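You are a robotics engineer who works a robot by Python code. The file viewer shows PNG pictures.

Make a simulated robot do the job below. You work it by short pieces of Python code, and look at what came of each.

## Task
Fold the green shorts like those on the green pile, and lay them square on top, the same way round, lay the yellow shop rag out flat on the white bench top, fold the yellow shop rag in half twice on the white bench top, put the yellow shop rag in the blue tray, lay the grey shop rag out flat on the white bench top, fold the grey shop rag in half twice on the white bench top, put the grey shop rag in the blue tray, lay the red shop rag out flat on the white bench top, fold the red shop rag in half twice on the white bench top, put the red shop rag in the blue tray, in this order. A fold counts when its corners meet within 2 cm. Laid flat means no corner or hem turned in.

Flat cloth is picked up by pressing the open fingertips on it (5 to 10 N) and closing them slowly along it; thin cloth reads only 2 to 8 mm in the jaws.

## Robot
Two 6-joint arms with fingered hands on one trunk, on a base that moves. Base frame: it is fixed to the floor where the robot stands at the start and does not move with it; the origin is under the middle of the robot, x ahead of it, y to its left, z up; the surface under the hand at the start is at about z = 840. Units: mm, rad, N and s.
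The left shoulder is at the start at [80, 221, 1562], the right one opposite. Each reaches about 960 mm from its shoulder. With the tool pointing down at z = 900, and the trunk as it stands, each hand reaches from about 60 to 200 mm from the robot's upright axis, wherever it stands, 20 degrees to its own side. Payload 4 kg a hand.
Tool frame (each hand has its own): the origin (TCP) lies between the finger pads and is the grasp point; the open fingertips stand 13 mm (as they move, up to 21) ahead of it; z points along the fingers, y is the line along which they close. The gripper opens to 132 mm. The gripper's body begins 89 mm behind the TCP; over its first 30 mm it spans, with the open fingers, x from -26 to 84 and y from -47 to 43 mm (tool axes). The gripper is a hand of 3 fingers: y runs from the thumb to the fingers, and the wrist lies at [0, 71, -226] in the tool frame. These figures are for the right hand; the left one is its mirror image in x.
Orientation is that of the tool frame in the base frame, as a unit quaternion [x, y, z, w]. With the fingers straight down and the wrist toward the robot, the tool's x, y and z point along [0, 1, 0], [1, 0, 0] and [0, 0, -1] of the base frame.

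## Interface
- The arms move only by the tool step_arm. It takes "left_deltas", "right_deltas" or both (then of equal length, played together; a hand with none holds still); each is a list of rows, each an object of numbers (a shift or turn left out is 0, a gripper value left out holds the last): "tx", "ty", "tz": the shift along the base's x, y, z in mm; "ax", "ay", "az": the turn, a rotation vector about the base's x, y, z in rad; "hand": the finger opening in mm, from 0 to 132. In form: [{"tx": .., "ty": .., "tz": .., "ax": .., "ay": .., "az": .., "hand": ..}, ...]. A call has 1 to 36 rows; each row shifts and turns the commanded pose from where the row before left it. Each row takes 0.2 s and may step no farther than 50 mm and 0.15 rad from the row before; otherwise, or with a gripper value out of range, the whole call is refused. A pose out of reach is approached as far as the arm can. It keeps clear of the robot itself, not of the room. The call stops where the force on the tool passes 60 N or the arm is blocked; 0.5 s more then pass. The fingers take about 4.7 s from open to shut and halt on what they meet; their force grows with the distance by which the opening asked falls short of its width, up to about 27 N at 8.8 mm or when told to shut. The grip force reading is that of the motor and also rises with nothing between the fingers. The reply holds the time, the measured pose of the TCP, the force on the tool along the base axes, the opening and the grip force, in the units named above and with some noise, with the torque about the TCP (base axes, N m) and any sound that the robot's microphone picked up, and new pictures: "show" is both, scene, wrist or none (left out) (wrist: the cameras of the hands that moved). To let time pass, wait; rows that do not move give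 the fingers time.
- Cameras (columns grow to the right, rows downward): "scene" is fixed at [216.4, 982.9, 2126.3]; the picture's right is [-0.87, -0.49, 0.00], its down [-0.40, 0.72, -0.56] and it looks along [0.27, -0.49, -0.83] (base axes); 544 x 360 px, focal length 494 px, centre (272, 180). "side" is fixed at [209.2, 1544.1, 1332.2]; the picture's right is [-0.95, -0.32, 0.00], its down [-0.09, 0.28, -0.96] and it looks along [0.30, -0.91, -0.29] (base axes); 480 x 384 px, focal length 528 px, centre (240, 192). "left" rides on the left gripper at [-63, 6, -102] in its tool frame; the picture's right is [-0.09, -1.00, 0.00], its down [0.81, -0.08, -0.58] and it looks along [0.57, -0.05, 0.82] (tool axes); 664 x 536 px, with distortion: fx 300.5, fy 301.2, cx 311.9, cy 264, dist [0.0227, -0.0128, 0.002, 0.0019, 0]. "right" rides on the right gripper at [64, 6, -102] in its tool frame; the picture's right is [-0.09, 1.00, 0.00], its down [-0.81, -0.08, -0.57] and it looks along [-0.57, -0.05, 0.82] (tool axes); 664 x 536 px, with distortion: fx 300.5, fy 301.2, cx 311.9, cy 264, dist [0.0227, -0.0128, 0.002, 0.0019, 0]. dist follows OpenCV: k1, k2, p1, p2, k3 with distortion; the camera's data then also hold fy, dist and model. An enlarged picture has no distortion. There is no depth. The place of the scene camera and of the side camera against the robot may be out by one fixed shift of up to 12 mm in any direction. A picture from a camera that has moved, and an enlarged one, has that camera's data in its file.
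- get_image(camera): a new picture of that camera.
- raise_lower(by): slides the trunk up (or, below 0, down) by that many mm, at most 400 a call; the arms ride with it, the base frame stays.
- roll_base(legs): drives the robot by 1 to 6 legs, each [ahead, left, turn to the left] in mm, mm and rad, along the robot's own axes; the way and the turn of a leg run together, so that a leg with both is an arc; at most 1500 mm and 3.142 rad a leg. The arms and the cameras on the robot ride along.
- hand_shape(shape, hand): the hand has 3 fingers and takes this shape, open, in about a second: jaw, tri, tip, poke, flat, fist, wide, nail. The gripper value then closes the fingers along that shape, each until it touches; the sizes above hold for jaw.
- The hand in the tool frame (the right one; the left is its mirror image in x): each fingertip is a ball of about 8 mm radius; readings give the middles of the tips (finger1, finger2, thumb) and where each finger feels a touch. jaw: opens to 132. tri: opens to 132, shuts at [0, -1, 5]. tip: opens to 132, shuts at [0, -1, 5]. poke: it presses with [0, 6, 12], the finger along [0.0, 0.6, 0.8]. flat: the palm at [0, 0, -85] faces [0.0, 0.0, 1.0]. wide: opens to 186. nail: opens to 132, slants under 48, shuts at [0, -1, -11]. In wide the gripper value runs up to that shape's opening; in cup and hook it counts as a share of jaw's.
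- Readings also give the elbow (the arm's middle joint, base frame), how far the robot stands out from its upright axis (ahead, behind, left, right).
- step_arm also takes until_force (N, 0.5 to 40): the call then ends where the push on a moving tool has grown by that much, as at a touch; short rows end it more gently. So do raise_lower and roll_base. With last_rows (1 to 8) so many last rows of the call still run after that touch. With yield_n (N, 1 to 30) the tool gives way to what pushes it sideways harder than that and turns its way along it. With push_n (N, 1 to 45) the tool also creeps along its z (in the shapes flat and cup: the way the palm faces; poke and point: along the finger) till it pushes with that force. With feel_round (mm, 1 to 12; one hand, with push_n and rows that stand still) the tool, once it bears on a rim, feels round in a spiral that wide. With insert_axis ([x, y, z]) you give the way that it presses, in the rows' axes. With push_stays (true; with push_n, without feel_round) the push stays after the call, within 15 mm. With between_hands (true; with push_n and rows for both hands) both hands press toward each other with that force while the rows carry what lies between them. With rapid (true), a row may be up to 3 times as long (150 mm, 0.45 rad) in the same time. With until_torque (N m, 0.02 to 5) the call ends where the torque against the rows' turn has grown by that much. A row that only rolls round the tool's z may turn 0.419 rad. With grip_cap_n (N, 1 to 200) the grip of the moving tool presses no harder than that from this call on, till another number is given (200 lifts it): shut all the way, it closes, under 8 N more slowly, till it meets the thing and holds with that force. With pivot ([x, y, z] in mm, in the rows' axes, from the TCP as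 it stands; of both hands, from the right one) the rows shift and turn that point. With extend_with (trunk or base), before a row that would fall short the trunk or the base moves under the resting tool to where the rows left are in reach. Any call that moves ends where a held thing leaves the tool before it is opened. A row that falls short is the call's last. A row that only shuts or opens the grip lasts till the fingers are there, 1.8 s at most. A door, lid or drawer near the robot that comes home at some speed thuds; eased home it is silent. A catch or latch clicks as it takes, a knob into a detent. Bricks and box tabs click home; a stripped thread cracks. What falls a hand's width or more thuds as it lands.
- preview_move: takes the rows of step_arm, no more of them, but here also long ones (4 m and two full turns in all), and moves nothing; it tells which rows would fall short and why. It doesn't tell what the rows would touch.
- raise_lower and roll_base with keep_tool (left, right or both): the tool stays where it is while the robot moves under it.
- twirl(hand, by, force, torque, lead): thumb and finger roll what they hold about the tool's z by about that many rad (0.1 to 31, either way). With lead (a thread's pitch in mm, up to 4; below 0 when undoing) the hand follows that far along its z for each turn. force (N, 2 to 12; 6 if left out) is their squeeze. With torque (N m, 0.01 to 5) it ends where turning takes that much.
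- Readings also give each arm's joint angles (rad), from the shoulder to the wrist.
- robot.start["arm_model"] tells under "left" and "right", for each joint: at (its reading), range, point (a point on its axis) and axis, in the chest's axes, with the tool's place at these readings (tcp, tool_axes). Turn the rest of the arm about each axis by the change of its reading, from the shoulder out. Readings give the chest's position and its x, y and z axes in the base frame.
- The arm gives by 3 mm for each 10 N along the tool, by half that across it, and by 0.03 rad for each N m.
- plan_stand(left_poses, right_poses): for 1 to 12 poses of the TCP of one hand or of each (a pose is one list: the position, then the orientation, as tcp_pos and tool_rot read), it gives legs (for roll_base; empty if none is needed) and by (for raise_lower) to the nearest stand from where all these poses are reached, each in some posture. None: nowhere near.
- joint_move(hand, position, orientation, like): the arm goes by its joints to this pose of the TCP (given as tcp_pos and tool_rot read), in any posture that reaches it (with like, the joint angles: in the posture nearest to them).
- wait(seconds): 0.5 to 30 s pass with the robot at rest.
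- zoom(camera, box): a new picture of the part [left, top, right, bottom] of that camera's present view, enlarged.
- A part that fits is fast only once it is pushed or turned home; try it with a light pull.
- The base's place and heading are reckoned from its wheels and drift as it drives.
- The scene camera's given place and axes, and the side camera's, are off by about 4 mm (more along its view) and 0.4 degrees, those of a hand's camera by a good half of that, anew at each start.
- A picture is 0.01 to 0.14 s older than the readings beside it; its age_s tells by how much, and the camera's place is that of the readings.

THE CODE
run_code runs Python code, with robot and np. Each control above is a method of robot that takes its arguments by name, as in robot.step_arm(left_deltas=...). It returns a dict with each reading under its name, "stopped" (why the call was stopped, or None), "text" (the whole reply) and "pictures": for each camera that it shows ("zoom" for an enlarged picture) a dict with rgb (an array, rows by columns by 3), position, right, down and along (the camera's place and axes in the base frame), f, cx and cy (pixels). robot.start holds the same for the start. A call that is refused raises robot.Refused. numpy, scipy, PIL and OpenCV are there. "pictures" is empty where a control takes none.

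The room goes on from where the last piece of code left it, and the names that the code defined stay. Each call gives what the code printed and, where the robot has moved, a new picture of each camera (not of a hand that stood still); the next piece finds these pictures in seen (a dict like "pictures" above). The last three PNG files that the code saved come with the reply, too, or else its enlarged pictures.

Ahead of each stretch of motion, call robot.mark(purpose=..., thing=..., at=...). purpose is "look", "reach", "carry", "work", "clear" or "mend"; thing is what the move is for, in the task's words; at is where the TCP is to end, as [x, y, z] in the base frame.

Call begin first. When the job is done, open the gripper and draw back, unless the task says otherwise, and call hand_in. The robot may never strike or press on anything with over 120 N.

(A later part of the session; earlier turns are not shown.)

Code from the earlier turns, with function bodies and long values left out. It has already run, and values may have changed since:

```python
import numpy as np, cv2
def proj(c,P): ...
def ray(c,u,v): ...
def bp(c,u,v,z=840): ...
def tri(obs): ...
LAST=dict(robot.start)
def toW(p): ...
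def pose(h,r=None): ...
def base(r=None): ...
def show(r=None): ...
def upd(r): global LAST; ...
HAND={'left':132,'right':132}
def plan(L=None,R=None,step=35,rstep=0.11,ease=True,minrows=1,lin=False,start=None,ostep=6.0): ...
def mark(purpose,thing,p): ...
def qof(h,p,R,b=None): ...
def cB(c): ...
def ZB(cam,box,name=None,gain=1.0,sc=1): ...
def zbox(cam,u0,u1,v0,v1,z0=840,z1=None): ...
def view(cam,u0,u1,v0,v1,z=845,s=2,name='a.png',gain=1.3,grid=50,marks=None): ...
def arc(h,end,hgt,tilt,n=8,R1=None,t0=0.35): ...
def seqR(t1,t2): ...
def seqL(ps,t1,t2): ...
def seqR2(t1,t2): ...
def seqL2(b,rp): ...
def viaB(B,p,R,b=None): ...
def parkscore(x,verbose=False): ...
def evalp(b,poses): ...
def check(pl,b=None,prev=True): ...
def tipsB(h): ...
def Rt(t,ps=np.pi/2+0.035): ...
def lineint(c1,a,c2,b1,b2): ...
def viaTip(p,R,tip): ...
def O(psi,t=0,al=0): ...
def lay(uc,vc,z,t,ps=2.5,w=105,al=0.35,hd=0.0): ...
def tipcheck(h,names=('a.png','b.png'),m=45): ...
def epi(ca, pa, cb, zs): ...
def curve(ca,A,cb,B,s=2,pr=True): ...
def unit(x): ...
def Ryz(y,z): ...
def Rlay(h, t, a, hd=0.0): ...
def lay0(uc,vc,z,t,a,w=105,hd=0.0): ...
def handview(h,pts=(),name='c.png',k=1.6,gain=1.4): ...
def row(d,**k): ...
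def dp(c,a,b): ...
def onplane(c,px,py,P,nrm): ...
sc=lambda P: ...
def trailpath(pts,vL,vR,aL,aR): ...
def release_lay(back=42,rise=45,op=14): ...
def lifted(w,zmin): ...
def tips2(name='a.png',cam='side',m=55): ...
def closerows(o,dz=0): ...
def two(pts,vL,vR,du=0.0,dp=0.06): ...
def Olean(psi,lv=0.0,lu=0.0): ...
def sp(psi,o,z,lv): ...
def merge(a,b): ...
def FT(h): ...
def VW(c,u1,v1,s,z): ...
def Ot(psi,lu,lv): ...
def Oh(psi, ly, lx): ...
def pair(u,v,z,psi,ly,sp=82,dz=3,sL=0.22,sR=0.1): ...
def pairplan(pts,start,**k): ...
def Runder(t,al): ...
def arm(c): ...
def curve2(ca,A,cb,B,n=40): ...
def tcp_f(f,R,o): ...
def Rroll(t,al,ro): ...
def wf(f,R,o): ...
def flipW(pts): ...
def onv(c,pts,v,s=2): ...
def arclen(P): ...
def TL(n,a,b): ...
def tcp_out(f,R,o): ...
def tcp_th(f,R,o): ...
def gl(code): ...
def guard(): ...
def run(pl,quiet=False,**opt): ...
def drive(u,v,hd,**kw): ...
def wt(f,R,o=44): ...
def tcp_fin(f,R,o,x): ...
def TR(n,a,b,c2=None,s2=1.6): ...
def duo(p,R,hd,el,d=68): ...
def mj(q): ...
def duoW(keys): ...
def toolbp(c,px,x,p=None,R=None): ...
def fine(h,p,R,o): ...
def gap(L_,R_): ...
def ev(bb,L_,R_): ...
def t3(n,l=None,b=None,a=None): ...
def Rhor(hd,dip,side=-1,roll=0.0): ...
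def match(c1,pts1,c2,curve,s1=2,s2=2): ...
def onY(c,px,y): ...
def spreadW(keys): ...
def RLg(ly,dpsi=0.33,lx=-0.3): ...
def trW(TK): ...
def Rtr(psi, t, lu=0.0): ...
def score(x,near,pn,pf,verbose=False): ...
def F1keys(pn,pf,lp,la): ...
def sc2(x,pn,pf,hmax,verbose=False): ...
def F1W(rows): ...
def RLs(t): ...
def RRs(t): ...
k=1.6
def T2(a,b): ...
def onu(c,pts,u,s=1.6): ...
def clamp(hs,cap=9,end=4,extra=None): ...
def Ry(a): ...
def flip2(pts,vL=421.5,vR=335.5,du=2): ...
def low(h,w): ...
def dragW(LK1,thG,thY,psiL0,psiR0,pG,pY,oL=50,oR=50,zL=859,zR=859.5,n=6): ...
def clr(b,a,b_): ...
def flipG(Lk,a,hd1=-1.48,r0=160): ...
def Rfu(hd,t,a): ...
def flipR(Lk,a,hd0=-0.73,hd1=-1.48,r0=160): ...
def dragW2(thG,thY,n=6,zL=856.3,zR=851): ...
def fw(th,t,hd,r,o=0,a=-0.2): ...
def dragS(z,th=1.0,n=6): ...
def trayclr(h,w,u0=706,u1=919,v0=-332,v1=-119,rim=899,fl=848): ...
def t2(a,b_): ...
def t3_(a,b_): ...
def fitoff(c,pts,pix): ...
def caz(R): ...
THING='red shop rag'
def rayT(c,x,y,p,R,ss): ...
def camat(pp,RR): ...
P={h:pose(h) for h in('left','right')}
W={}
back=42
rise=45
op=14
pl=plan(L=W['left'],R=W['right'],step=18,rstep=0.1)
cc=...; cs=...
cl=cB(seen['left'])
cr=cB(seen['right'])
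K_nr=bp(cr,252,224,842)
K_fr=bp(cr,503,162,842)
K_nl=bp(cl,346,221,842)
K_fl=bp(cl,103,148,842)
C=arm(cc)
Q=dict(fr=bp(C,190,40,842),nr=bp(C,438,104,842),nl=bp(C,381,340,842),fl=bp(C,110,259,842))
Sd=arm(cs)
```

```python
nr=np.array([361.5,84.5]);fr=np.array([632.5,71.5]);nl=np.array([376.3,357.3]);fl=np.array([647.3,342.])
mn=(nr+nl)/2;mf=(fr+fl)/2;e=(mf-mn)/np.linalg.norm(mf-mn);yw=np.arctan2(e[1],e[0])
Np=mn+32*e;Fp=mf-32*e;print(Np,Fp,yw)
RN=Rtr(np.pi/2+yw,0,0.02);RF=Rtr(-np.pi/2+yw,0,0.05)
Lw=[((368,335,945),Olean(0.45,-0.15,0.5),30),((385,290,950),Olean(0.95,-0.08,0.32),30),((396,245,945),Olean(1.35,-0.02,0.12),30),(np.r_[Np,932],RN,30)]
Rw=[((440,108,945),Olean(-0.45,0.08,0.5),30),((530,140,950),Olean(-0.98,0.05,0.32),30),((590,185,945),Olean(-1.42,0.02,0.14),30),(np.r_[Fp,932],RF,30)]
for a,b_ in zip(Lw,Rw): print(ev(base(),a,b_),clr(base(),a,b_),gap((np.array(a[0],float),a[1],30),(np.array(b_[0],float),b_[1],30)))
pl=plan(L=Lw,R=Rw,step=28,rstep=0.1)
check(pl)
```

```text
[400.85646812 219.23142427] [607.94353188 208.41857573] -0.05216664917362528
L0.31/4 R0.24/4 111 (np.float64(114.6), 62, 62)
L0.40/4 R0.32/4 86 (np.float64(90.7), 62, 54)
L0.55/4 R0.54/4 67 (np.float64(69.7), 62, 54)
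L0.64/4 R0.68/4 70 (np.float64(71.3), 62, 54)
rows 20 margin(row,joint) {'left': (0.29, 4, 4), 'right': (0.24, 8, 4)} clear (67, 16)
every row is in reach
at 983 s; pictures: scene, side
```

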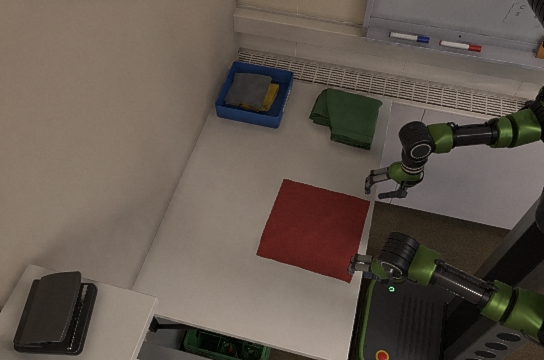

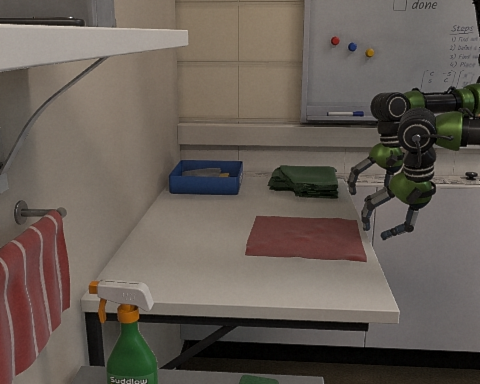

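```python
mark('reach',THING,np.r_[Np,852])
run(pl,quiet=True)
r=upd(robot.raise_lower(by=-58))
show()
cl=handview('left',pts=[np.r_[Np,842],np.r_[mn,842],np.r_[nr,842],np.r_[nl,842]],name='b.png')
cr=handview('right',pts=[np.r_[Fp,842],np.r_[mf,842],np.r_[fr,842],np.r_[fl,842],np.r_[nr,842],np.r_[nl,842]],name='c.png')
```

```text
t 989.0 stopped None base [  34.7   223.12    0.   1477.4 ]
left [400.9 219.4 874.7] psi 1.52 z [ 0.02  0.   -1.  ] F [ -0.7   5.1 -13.3] open 29.7 grip 0.1 q [-0.5  -0.15  1.83  0.62 -1.36  1.97]
right [607.5 208.7 873.8] psi -1.63 z [ 0.05  0.01 -1.  ] F [-6.9 -1.1  2.3] open 31.1 grip 0.0 q [-0.27  0.32  1.26  0.67 -1.34  1.8 ]
  | stops so far: 2, the hardest at 65 N
at 989 s; pictures: scene, right, left, side, b.png, c.png
```

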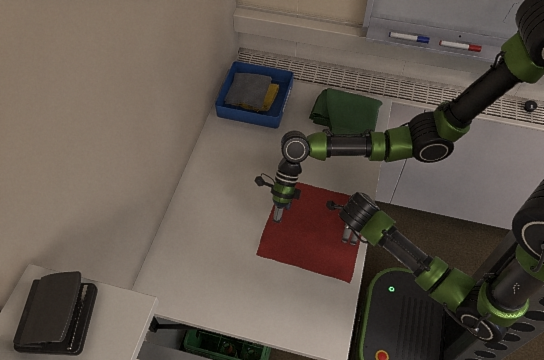

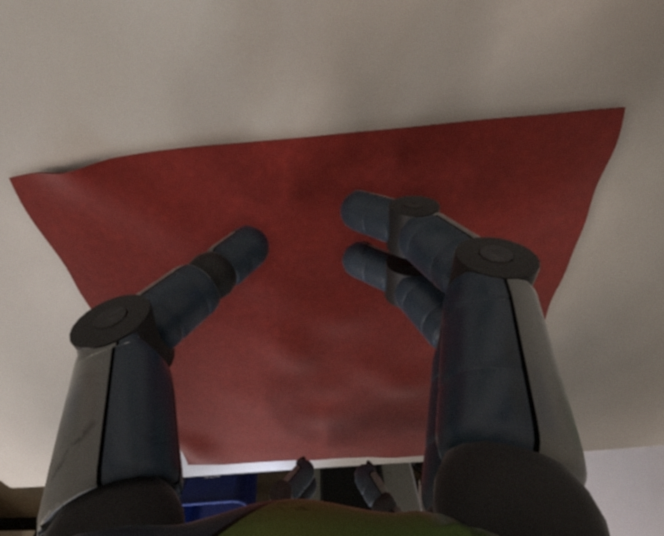

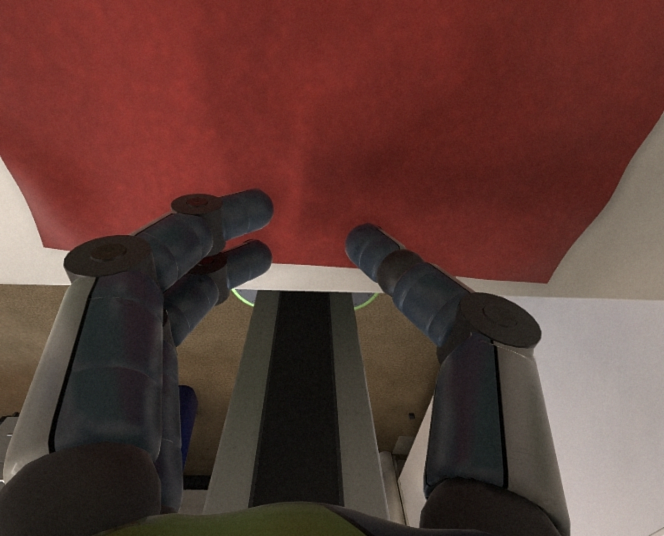

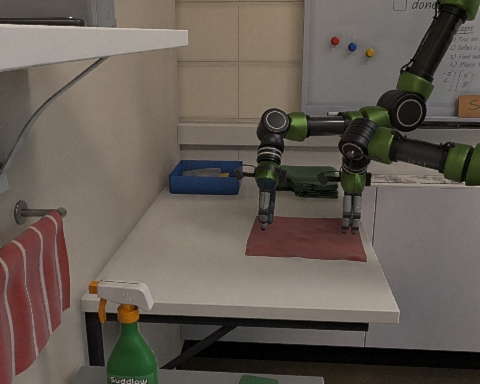

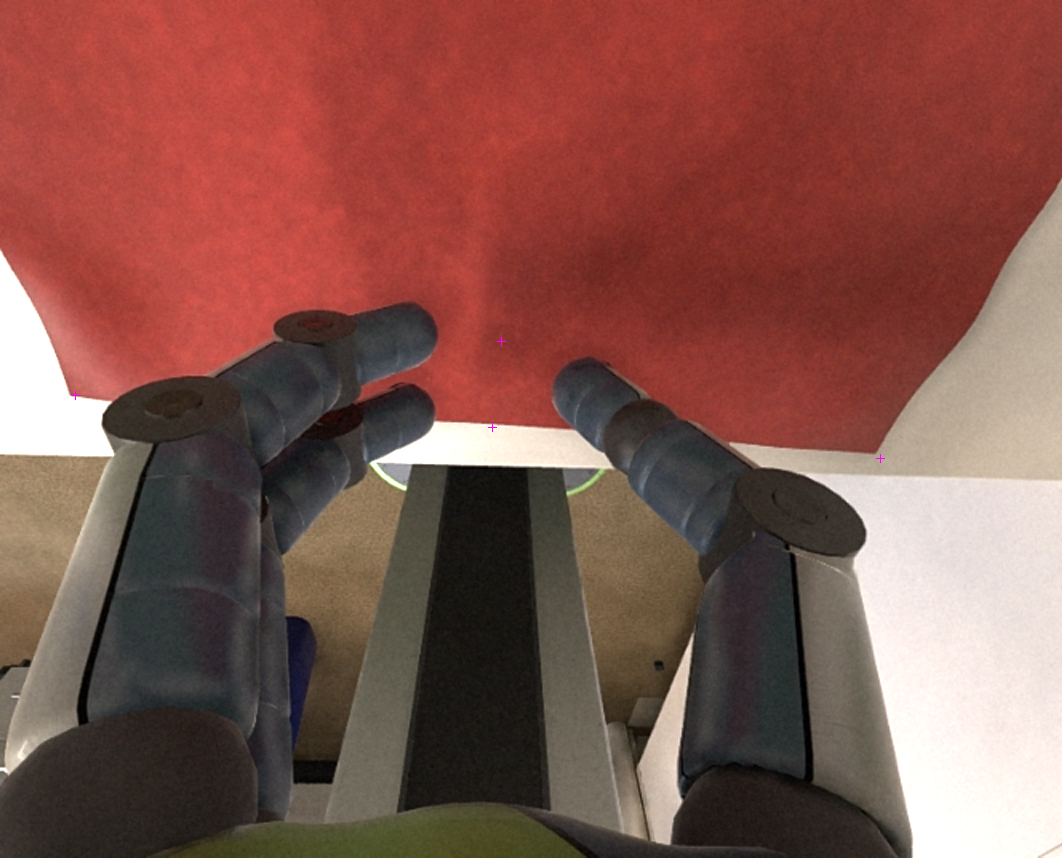

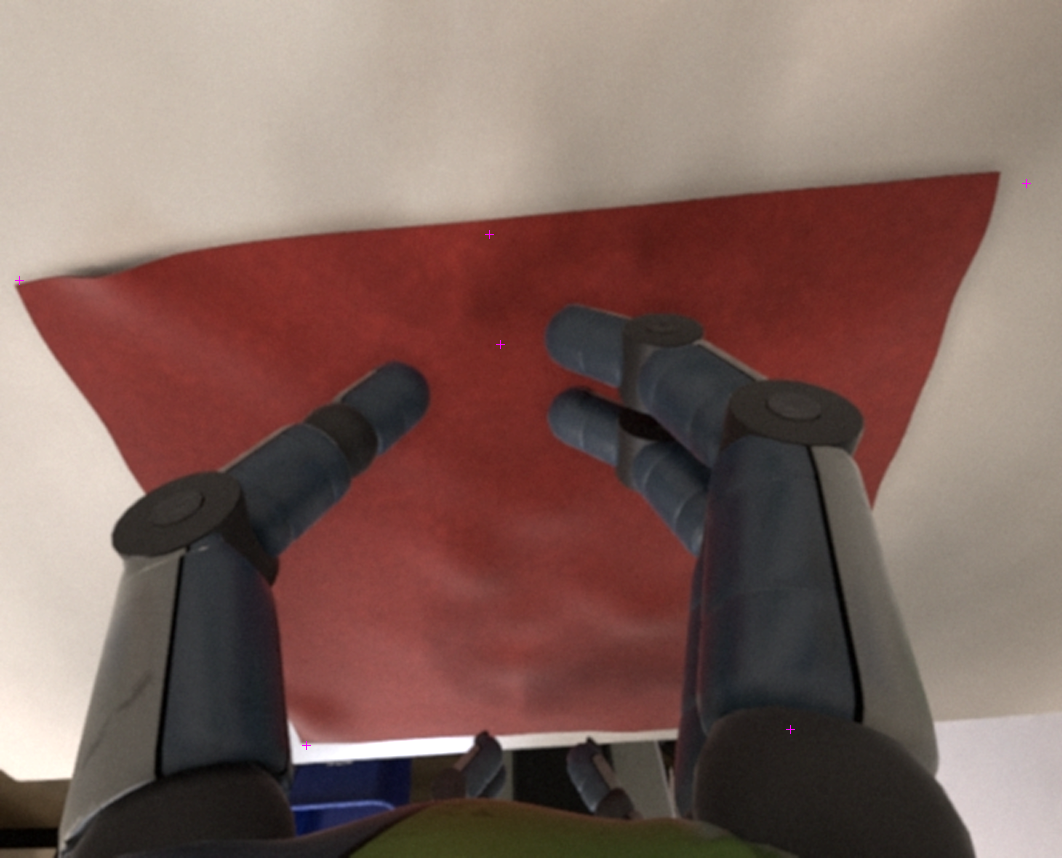

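```python
a1=bp(cl,70/k,394/k,842);a2=bp(cl,879/k,453/k,842);b1=bp(cr,16/k,286/k,842);b2=bp(cr,999/k,172/k,842)
print(a1,a2,b1,b2)
mn=(a1+a2)[:2]/2;mf=(b1+b2)[:2]/2;e=(mf-mn)/np.linalg.norm(mf-mn);yw=np.arctan2(e[1],e[0])
Np=mn+32*e;Fp=mf-32*e;print(Np,Fp,yw)
w0=upd(robot.wait(seconds=0.5))
F0={h:np.array(LAST[h]['force']) if False else None for h in('left','right')}
print(w0.keys())
print(tipsB('left'),tipsB('right'))
```

```text
[377.  358.9 842. ] [364.   86.3 842. ] [646. 344. 842.] [636.2  79.3 842. ]
[402.47383265 221.30615866] [609.12616735 212.94384134] -0.04044356655319746
dict_keys(['stopped', 'text', 'time', 'left_tcp_pos', 'left_tool_rot', 'left_wrist_force', 'left_mean force', 'left_torque', 'left_opening', 'left_gripper_force', 'left_shape', 'left_fingertips', 'left_joint angles', 'left_elbow', 'right_tcp_pos', 'right_tool_rot', 'right_wrist_force', 'right_mean force', 'right_torque', 'right_opening', 'right_gripper_force', 'right_shape', 'right_fingertips', 'right_joint angles', 'right_elbow', 'trunk travel left (down, up)', 'robot x, y, heading', 'stands out', 'chest position', 'chest axes', 'stops so far', 'pictures'])
[[414.21499637 242.13836644 870.4213249 ]
 [391.30882305 242.31249965 869.35039003]
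 [400.59922604 195.41985405 870.38392831]] [[619.17897238 184.65479161 868.38987951]
 [594.82165993 186.30528369 868.09457271]
 [609.37799385 232.9615006  869.69474978]]
at 990 s; pictures: scene, side
```

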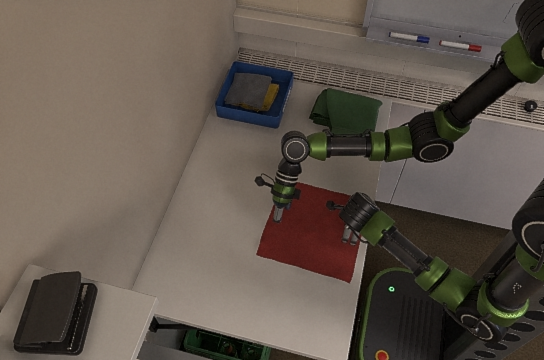

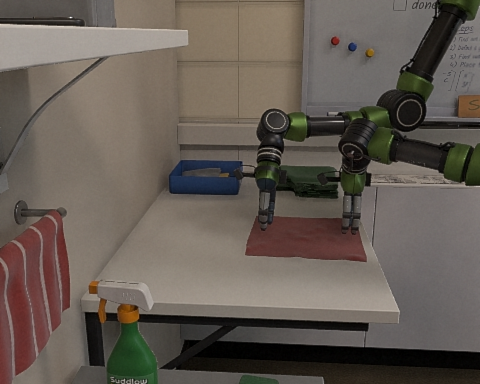

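```python
print(proj(cr,tipsB('right'))*k,proj(cl,tipsB('left'))*k)
Fz0={h:w0[h+'_mean force'][2] for h in('left','right')};print(Fz0)
Fp=Fp+[0,-1.2]
RN=Rtr(np.pi/2+yw,0,0.02);RF=Rtr(-np.pi/2+yw,0,0.03)
pl=plan(L=[(np.r_[Np,860],RN,30),(np.r_[Np,853.0],RN,30)],R=[(np.r_[Fp,860],RF,30),(np.r_[Fp,853.0],RF,30)],step=6)
run(pl,quiet=True)
w=upd(robot.wait(seconds=0.5));show()
print({h:w[h+'_mean force'][2]-Fz0[h] for h in Fz0});print(w['text'])
```

```text
[[590.18051562 332.85794555]
 [588.03361297 417.56451202]
 [405.90228711 395.10757257]] [[408.0446404  335.4305332 ]
 [413.74886213 413.6373583 ]
 [593.90506436 391.42349466]]
{'left': -13.4, 'right': 2.18}
t 991.5 stopped None base [  33.68  223.17    0.   1477.4 ]
left [402.1 221.  855.1] psi 1.53 z [ 0.02 -0.01 -1.  ] F [-1.1  6.5 -5.9] open 30.1 grip 0.0 q [-0.49 -0.15  1.77  0.64 -1.32  1.94]
right [608.6 211.6 854.6] psi -1.61 z [ 0.03 -0.   -1.  ] F [-7.1 -1.3  6.7] open 30.8 grip 0.1 q [-0.27  0.35  1.16  0.68 -1.3   1.76]
  | stops so far: 2, the hardest at 65 N
{'left': 7.46, 'right': 4.199999999999999}
time: 991.5
left_tcp_pos: [338.3, 316.8, 855.1]
left_tool_rot: [-0.107, 0.994, -0.002, 0.009]
left_wrist_force: [-2.7, 6.0, -5.9]
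left_mean force: [-2.34, 6.03, -5.94]
left_torque: [-1.1, -0.31, 0.08]
left_opening: 30.1
left_gripper_force: 0.0
left_shape: jaw
left_fingertips: [[-11.7, 23.4, 4.5], [11.2, 22.3, 5.0], [-0.7, -24.0, 4.0]]
left_joint angles: [-0.489, -0.147, 0.0, 1.77, 0.639, -1.316, 1.943]
left_elbow: [-16.0, 464.0, 1101.0]
right_tcp_pos: [540.7, 359.1, 854.6]
right_tool_rot: [0.994, 0.108, 0.016, -0.002]
right_wrist_force: [-6.6, -3.0, 6.7]
right_mean force: [-6.56, -2.78, 6.38]
right_torque: [0.14, -0.69, -0.15]
right_opening: 30.8
right_gripper_force: 0.1
right_shape: jaw
right_fingertips: [[12.5, 23.3, 5.5], [-11.9, 23.0, 4.7], [0.1, -24.4, 4.0]]
right_joint angles: [-0.272, 0.353, 0.0, 1.161, 0.679, -1.302, 1.756]
right_elbow: [255.0, 116.0, 1139.0]
trunk travel left (down, up): [-730.0, 110.0]
robot x, y, heading: [-19.2, 225.6, 0.26]
stands out: [660.0, 290.0, 320.0, 310.0]
chest position: [-19.0, 227.1, 1477.4]
chest axes: [[0.9672, 0.2539, -0.0011], [-0.2539, 0.9672, -0.0002], [0.001, 0.0004, 1.0]]
stops so far: 2, the hardest at 65 N
at 992 s; pictures: scene, right, left, side
```

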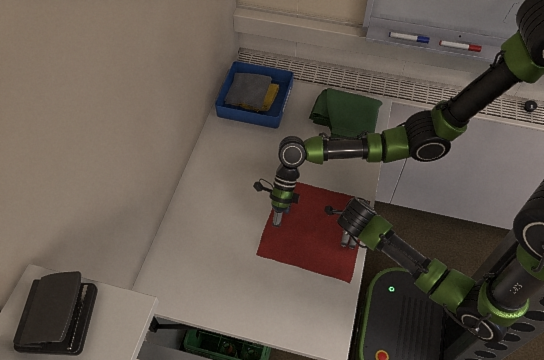

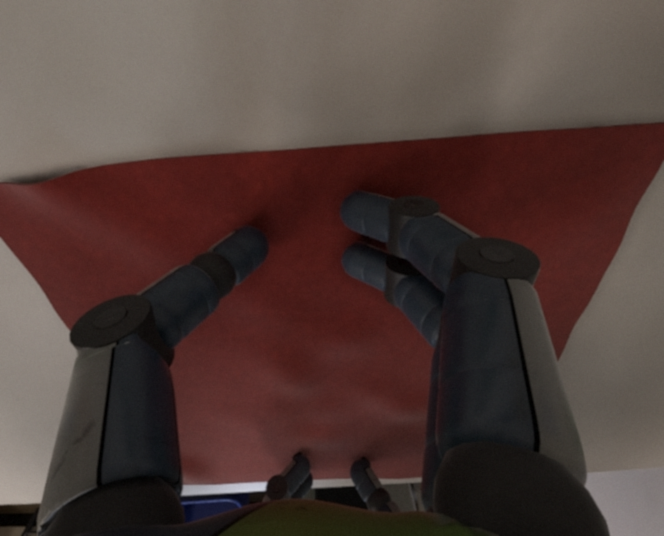

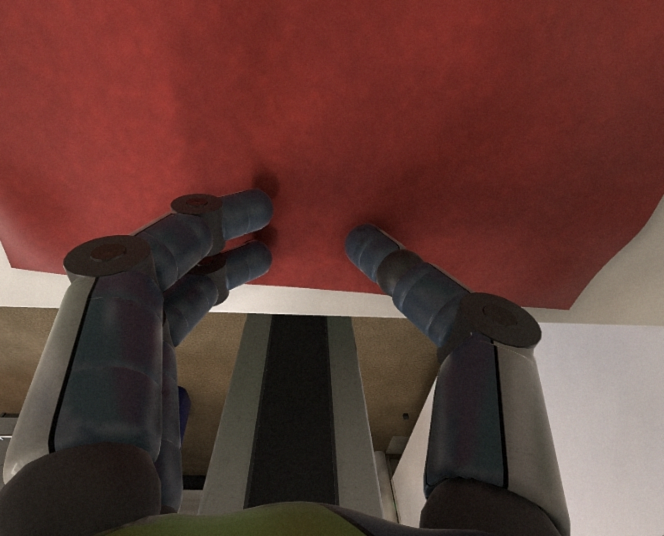

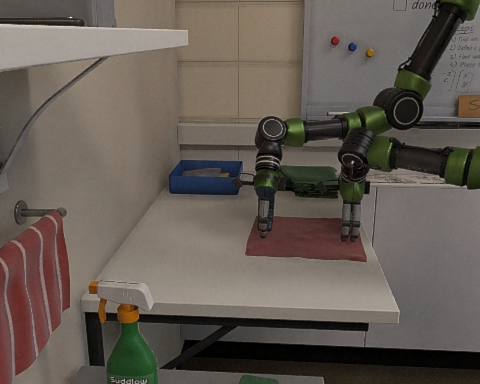

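```python
mark('work',THING,np.r_[Np,985])
r=upd(robot.step_arm(left_deltas=[{'hand':30},{'hand':0},{'hand':0}],right_deltas=[{'tz':-0.9,'hand':30},{'hand':0},{'hand':0}],grip_cap_n=15))
HAND['left']=HAND['right']=0
show()
cl=handview('left',name='b.png');cr=handview('right',name='c.png')
```

```text
t 994.3 stopped None base [  33.68  223.17    0.   1477.3 ]
left [402.9 220.8 855.2] psi 1.53 z [ 0.02 -0.01 -1.  ] F [ 1.1  6.2 -7.3] open 0.0 grip 14.3 q [-0.49 -0.15  1.77  0.64 -1.32  1.94]
right [608.8 211.8 854.2] psi -1.6 z [ 0.03  0.   -1.  ] F [-8.8 -1.   7.8] open 0.0 grip 15.0 q [-0.27  0.35  1.16  0.68 -1.3   1.75]
  | left joints allow a turn about the tool's z of: [1.047, -0.873]
  | right joints allow a turn about the tool's z of: [1.047, -5.061]
  | stops so far: 2, the hardest at 65 N
at 994 s; pictures: scene, right, left, side, b.png, c.png
```

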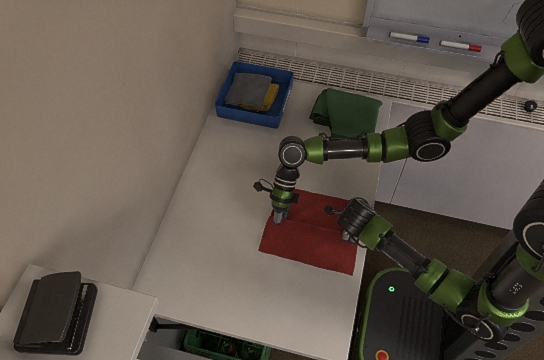

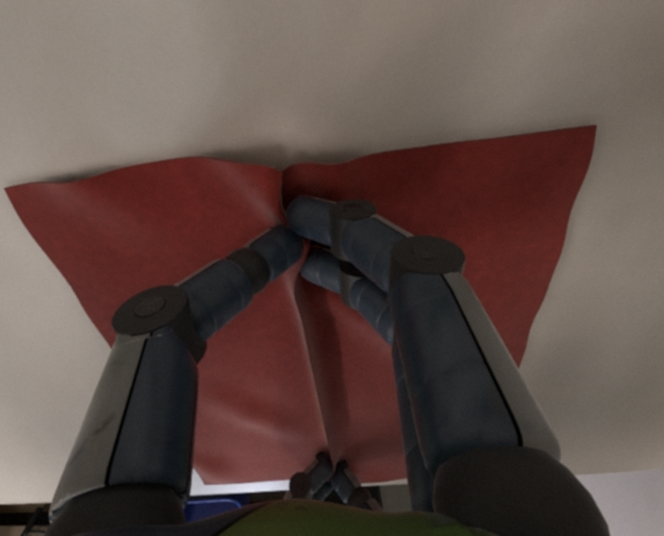

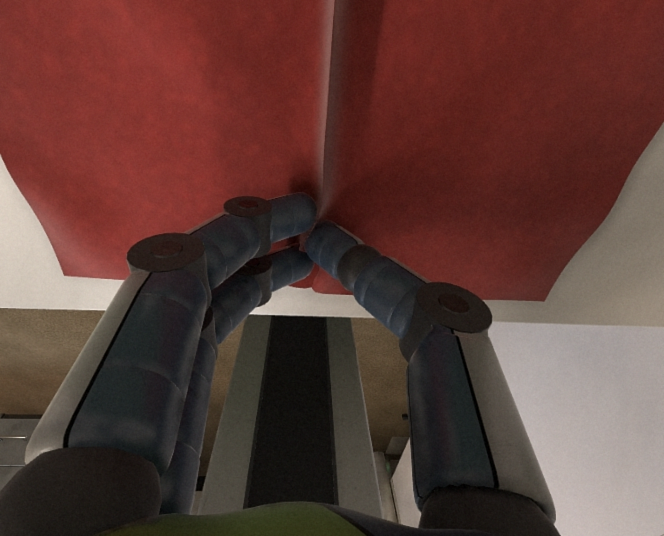

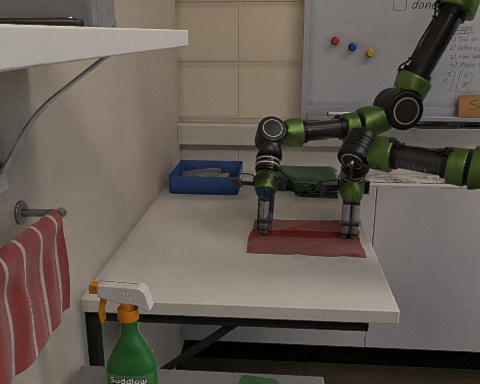

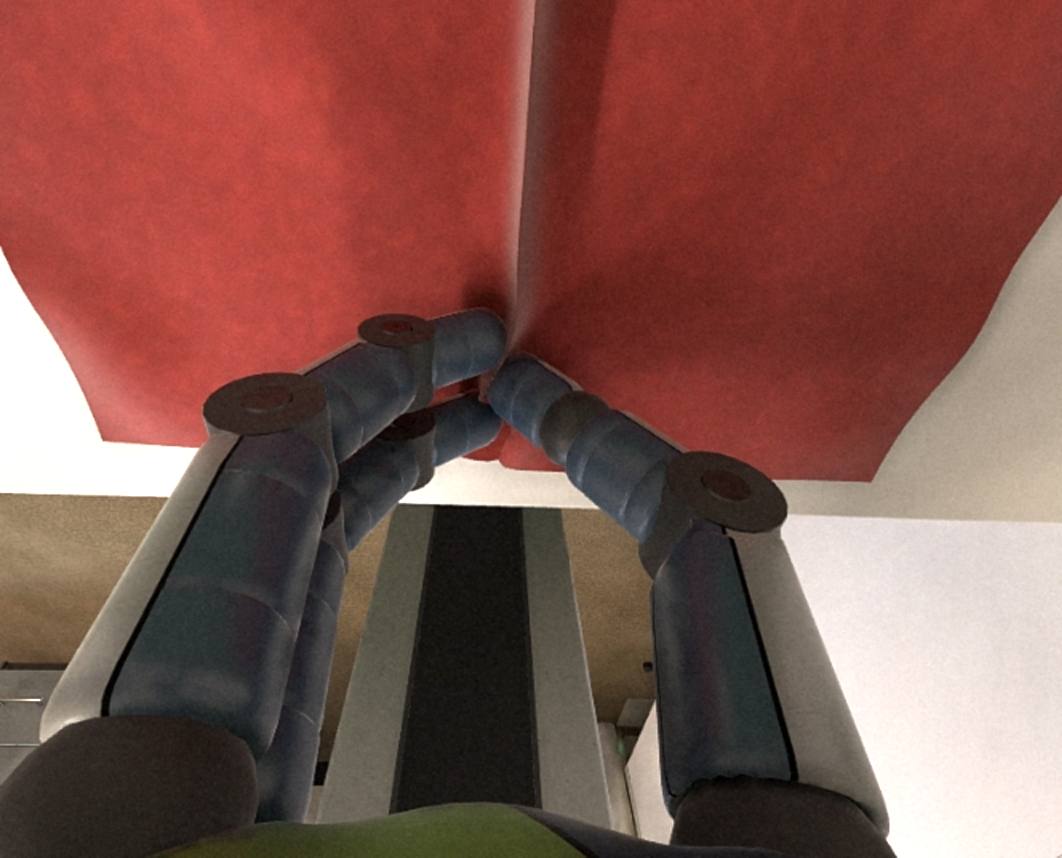

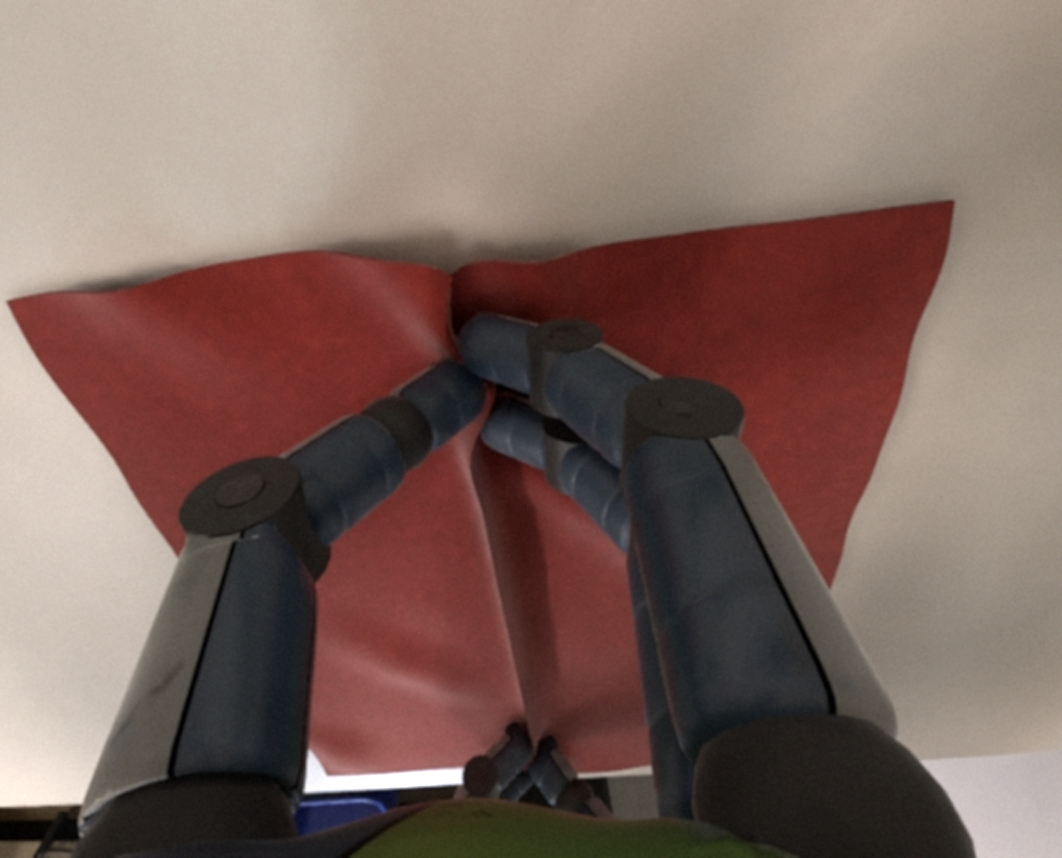

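```python
print(bp(cl,103/k,440/k,842),bp(cl,872/k,481/k,842),bp(cr,8/k,301/k,842),bp(cr,954/k,202/k,842))
Np=pose('left')[0][:2].copy();Fp=pose('right')[0][:2].copy()
def F1X(rows):
    Lw=[];Rw=[]
    for du,dv,z,t,luL,luR,yaw in rows:
        c_=(Np+Fp)/2+[du,dv];d_=np.array([np.cos(yaw),np.sin(yaw)])*(np.linalg.norm(Fp-Np)-0.5)/2
        Lw.append((np.r_[c_-d_,z],Rtr(np.pi/2+yaw,t,luL),None));Rw.append((np.r_[c_+d_,z],Rtr(-np.pi/2+yaw,t,luR),None))
    return Lw,Rw
for luL,luR in((0.02,0.03),(0.08,0.03),(0.08,0.0),(0.12,0.03)):
    Lw,Rw=F1X([(0,-10,930,0.02,luL,luR,yw),(0,-20,990,0.08,luL,luR,yw)])
    print(luL,luR,[ev(base(),a,b_)+' c%d'%clr(base(),a,b_) for a,b_ in zip(Lw,Rw)])
```

```text
[374.2 336.2 842. ] [369.7 101.8 842. ] [644.5 330.9 842. ] [638.8 107.8 842. ]
0.02 0.03 ['L0.53/4 R0.52/4 c53', 'L0.43/4 R0.36/4 c35']
0.08 0.03 ['L0.58/2 R0.52/4 c54', 'L0.45/2 R0.36/4 c36']
0.08 0.0 ['L0.58/2 R0.50/4 c55', 'L0.45/2 R0.35/4 c37']
0.12 0.03 ['L0.57/2 R0.52/4 c55', 'L0.43/2 R0.36/4 c37']
at 994 s; pictures: none, as the robot has not moved
```

```python
Lw,Rw=F1X([(0,0,875,0.0,0.02,0.03,yw),(0,-10,930,0.02,0.05,0.02,yw),(0,-25,990,0.08,0.06,0.01,yw)])
pl=plan(L=Lw,R=Rw,step=16)
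if check(pl):
    mark('work',THING,Lw[-1][0])
    run(pl)
    robot.wait(seconds=0.8)
    cs=ZB('side',[230,150,380,270],'a.png',1.3)
    cl=handview('left',name='b.png');cr=handview('right',name='c.png')
```

```text
rows 11 margin(row,joint) {'left': (0.47, 11, 2), 'right': (0.35, 11, 4)} clear (34, 11)
every row is in reach
t 997.0 stopped None base [  34.99  223.04    0.01 1477.3 ]
left [402.9 195.8 987.7] psi 1.53 z [ 0.06 -0.08 -1.  ] F [  1.4   5.4 -13.7] open 0.0 grip 14.8 q [-0.52 -0.11  2.11  0.64 -1.53  2.16]
right [608.4 186.8 987.8] psi -1.62 z [ 0.01 -0.08 -1.  ] F [-8.9 -0.5  2.1] open 0.0 grip 15.1 q [-0.26  0.37  1.54  0.58 -1.66  2.01]
  | left joints allow a turn about the tool's z of: [0.698, -0.698]
  | right joints allow a turn about the tool's z of: [1.047, -0.524]
  | stops so far: 2, the hardest at 65 N
at 999 s; pictures: scene, right, left, side, a.png, b.png, c.png
```

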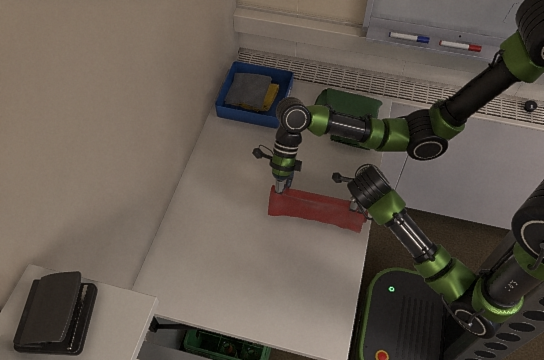

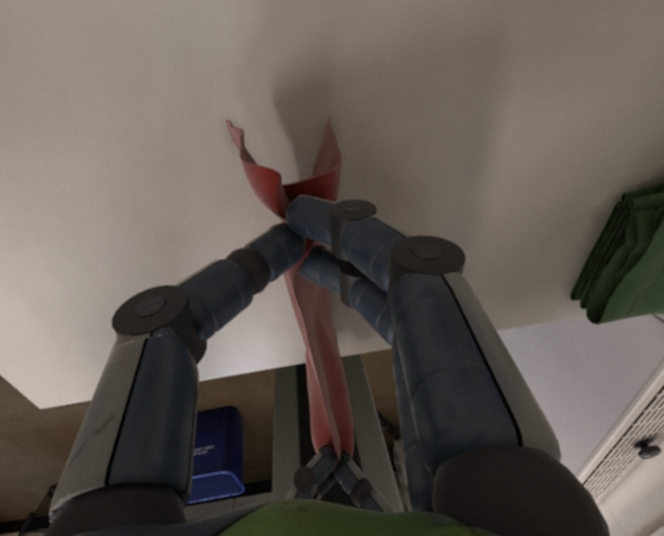

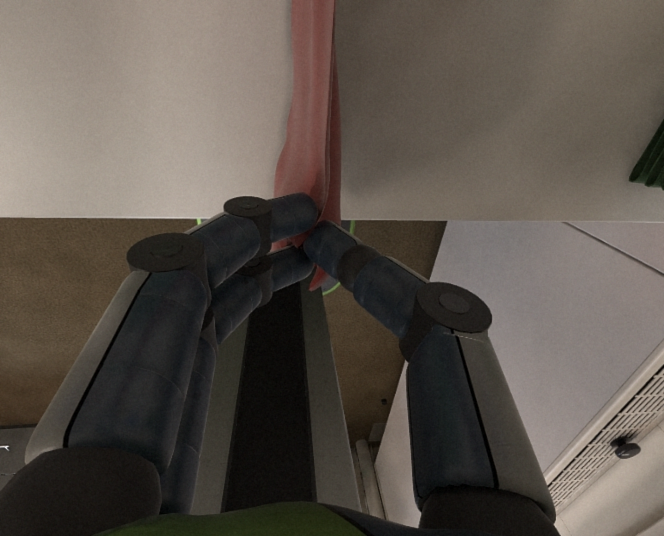

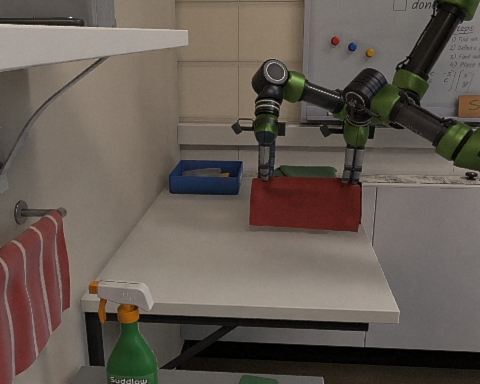

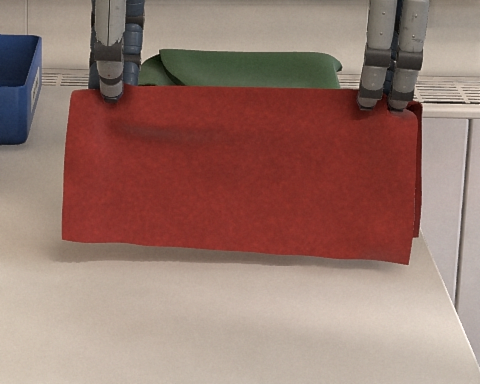

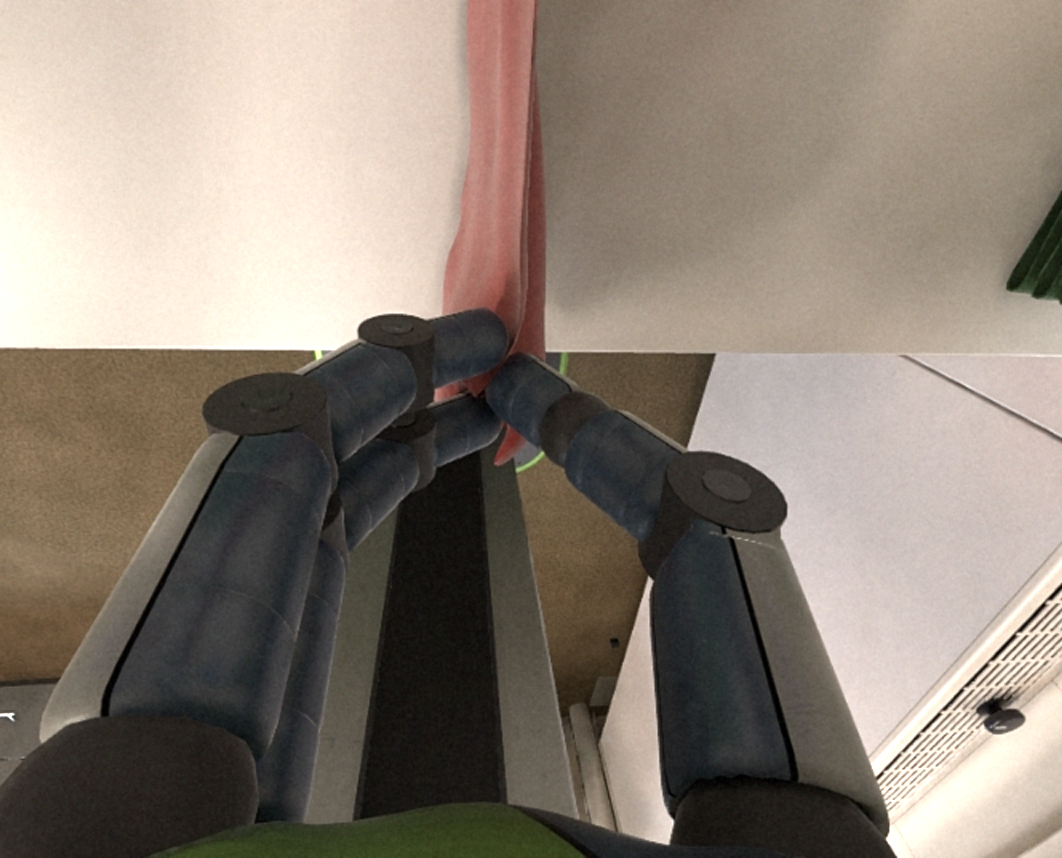

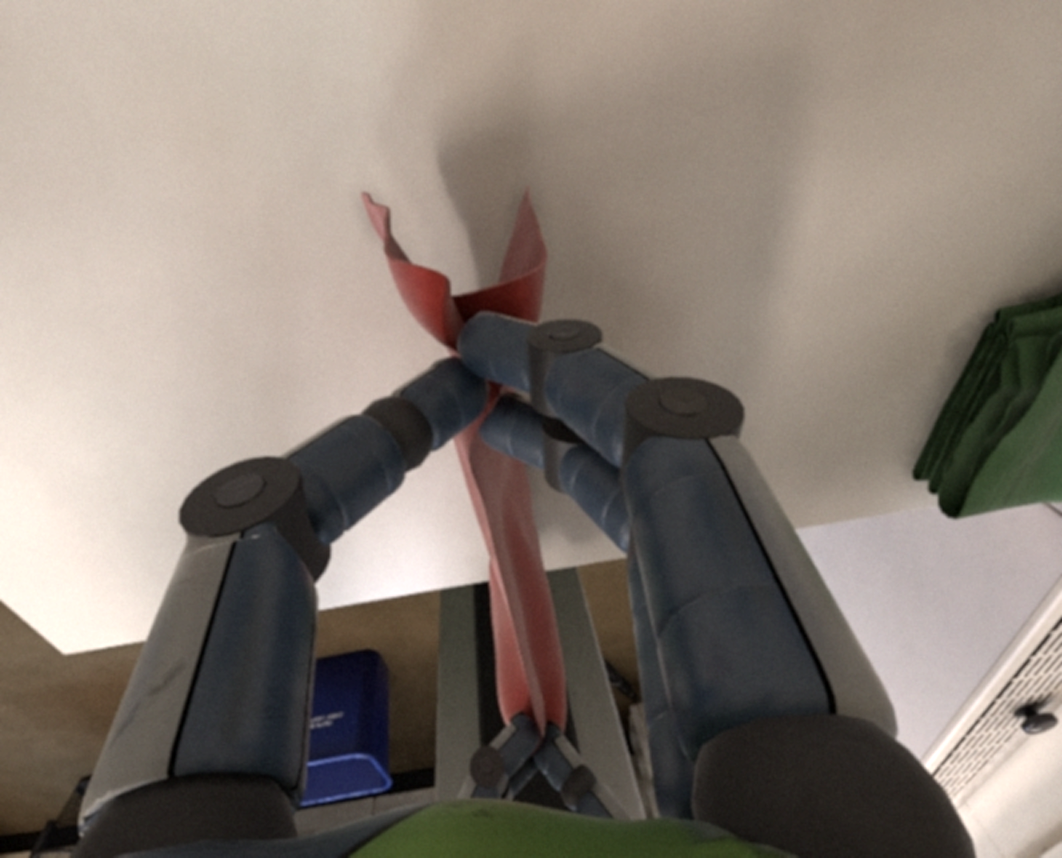

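```python
Sd=arm(cs)
print('far +v',tri([(cr,363/k,192/k),(Sd,63,240)]))
for n,xy in dict(farm=(527,190),farm2=(546,258),farp2=(390,262)).items():
    d=ray(cr,xy[0]/k,xy[1]/k);o=cr['position'];print(n,[np.round(o+d*s).astype(int).tolist() for s in(150,180,210,230,245)])
cc=ZB('scene',[255,170,385,256],'a.png',1.4)
print('near+',onv(Sd,[(409,264)],225,s=1),onv(Sd,[(419,237)],180,s=1))
for dv0 in(0,80):
    Lw,Rw=F1X([(0,dv0-25,985,-0.1,0.06,0.01,yw),(0,dv0-70,950,-0.3,0.06,0.03,yw),(0,dv0-130,905,-0.45,0.04,0.08,-0.02),(0,dv0-195,866,-0.55,0.0,0.15,0),(-60,dv0-205,864,-0.55,0.0,0.1,0)])
    print(dv0,[ev(base(),a,b_)+' c%d'%clr(base(),a,b_) for a,b_ in zip(Lw,Rw)])
```

```text
far +v (array([645.6, 227.9, 874.2]), [0.1, 0.1])
farm [[647, 170, 944], [642, 167, 914], [638, 163, 885], [634, 161, 865], [632, 159, 850]]
farm2 [[629, 167, 948], [621, 163, 920], [612, 159, 891], [607, 156, 872], [602, 154, 858]]
farp2 [[635, 212, 947], [628, 217, 919], [621, 222, 890], [616, 225, 871], [613, 228, 856]]
near+ [[380.51523027 225.         861.43675959]] [[366.73839446 180.         867.12098899]]
0 ['L0.39/4 R0.39/4 c33', 'L0.41/4 R0.41/4 c19', 'L0.51/4 R0.37/4 c-10', 'L0.40/5 R0.30/4 c-47', 'L0.32/5 R0.20/4 c-61']
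80 ['L0.29/4 R0.51/4 c63', 'L0.35/4 R0.55/4 c49', 'L0.44/4 R0.52/4 c22', 'L0.50/5 R0.43/4 c-14', 'L0.38/5 R0.35/4 c-23']
at 999 s; pictures: a.png
```

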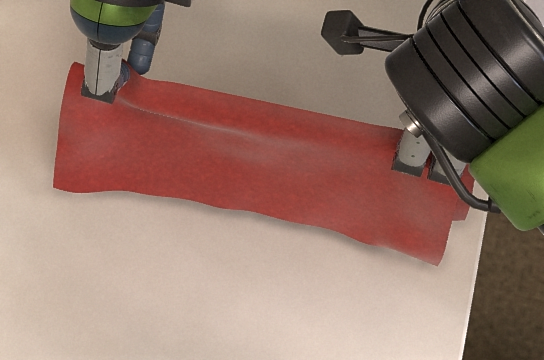

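```python
def F1Y(rows):
    Lw=[];Rw=[]
    for du,dv,z,t,luL,luR,yaw,yR in rows:
        c_=(Np+Fp)/2+[du,dv];d_=np.array([np.cos(yaw),np.sin(yaw)])*(np.linalg.norm(Fp-Np)-1.5)/2
        Lw.append((np.r_[c_-d_,z],Rtr(np.pi/2+yaw,t,luL),None));Rw.append((np.r_[c_+d_,z],Rtr(-np.pi/2+yaw+yR,t,luR),None))
    return Lw,Rw
Lw,Rw=F1Y([(0,-15,984,0.28,0.05,0.02,yw,-0.18),(0,0,976,0.5,0.04,0.04,yw,-0.35)])
print([ev(base(),a,b_)+' c%d'%clr(base(),a,b_) for a,b_ in zip(Lw,Rw)])
pl=plan(L=Lw,R=Rw,step=12,rstep=0.08)
if check(pl):
    run(pl)
    cs=ZB('side',[230,150,380,270],'a.png',1.3)
    cl=handview('left',name='b.png');cr=handview('right',name='c.png')
```

```text
['L0.48/2 R0.42/4 c38', 'L0.52/4 R0.50/4 c44']
rows 9 margin(row,joint) {'left': (0.47, 3, 2), 'right': (0.35, 0, 4)} clear (34, 0)
every row is in reach
t 1000.7 stopped None base [  34.92  223.99    0.   1477.3 ]
left [404.1 220.9 975.6] psi 1.51 z [ 0.04 -0.48 -0.88] F [  3.8   6.2 -12.8] open 0.0 grip 15.3 q [-0.19 -0.24  2.02  1.17 -1.48  1.77]
right [607.1 213.2 976.1] psi -2.01 z [ 0.03 -0.48 -0.88] F [-10.5  -0.9   2.8] open 0.0 grip 14.9 q [-0.51  0.42  1.43  0.   -1.52  2.4 ]
  | left joints allow a turn about the tool's z of: [0.698, -1.047]
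  | right joints allow a turn about the tool's z of: [0.524, -1.047]
  | stops so far: 2, the hardest at 65 N
at 1002 s; pictures: scene, right, left, side, a.png, b.png, c.png
```

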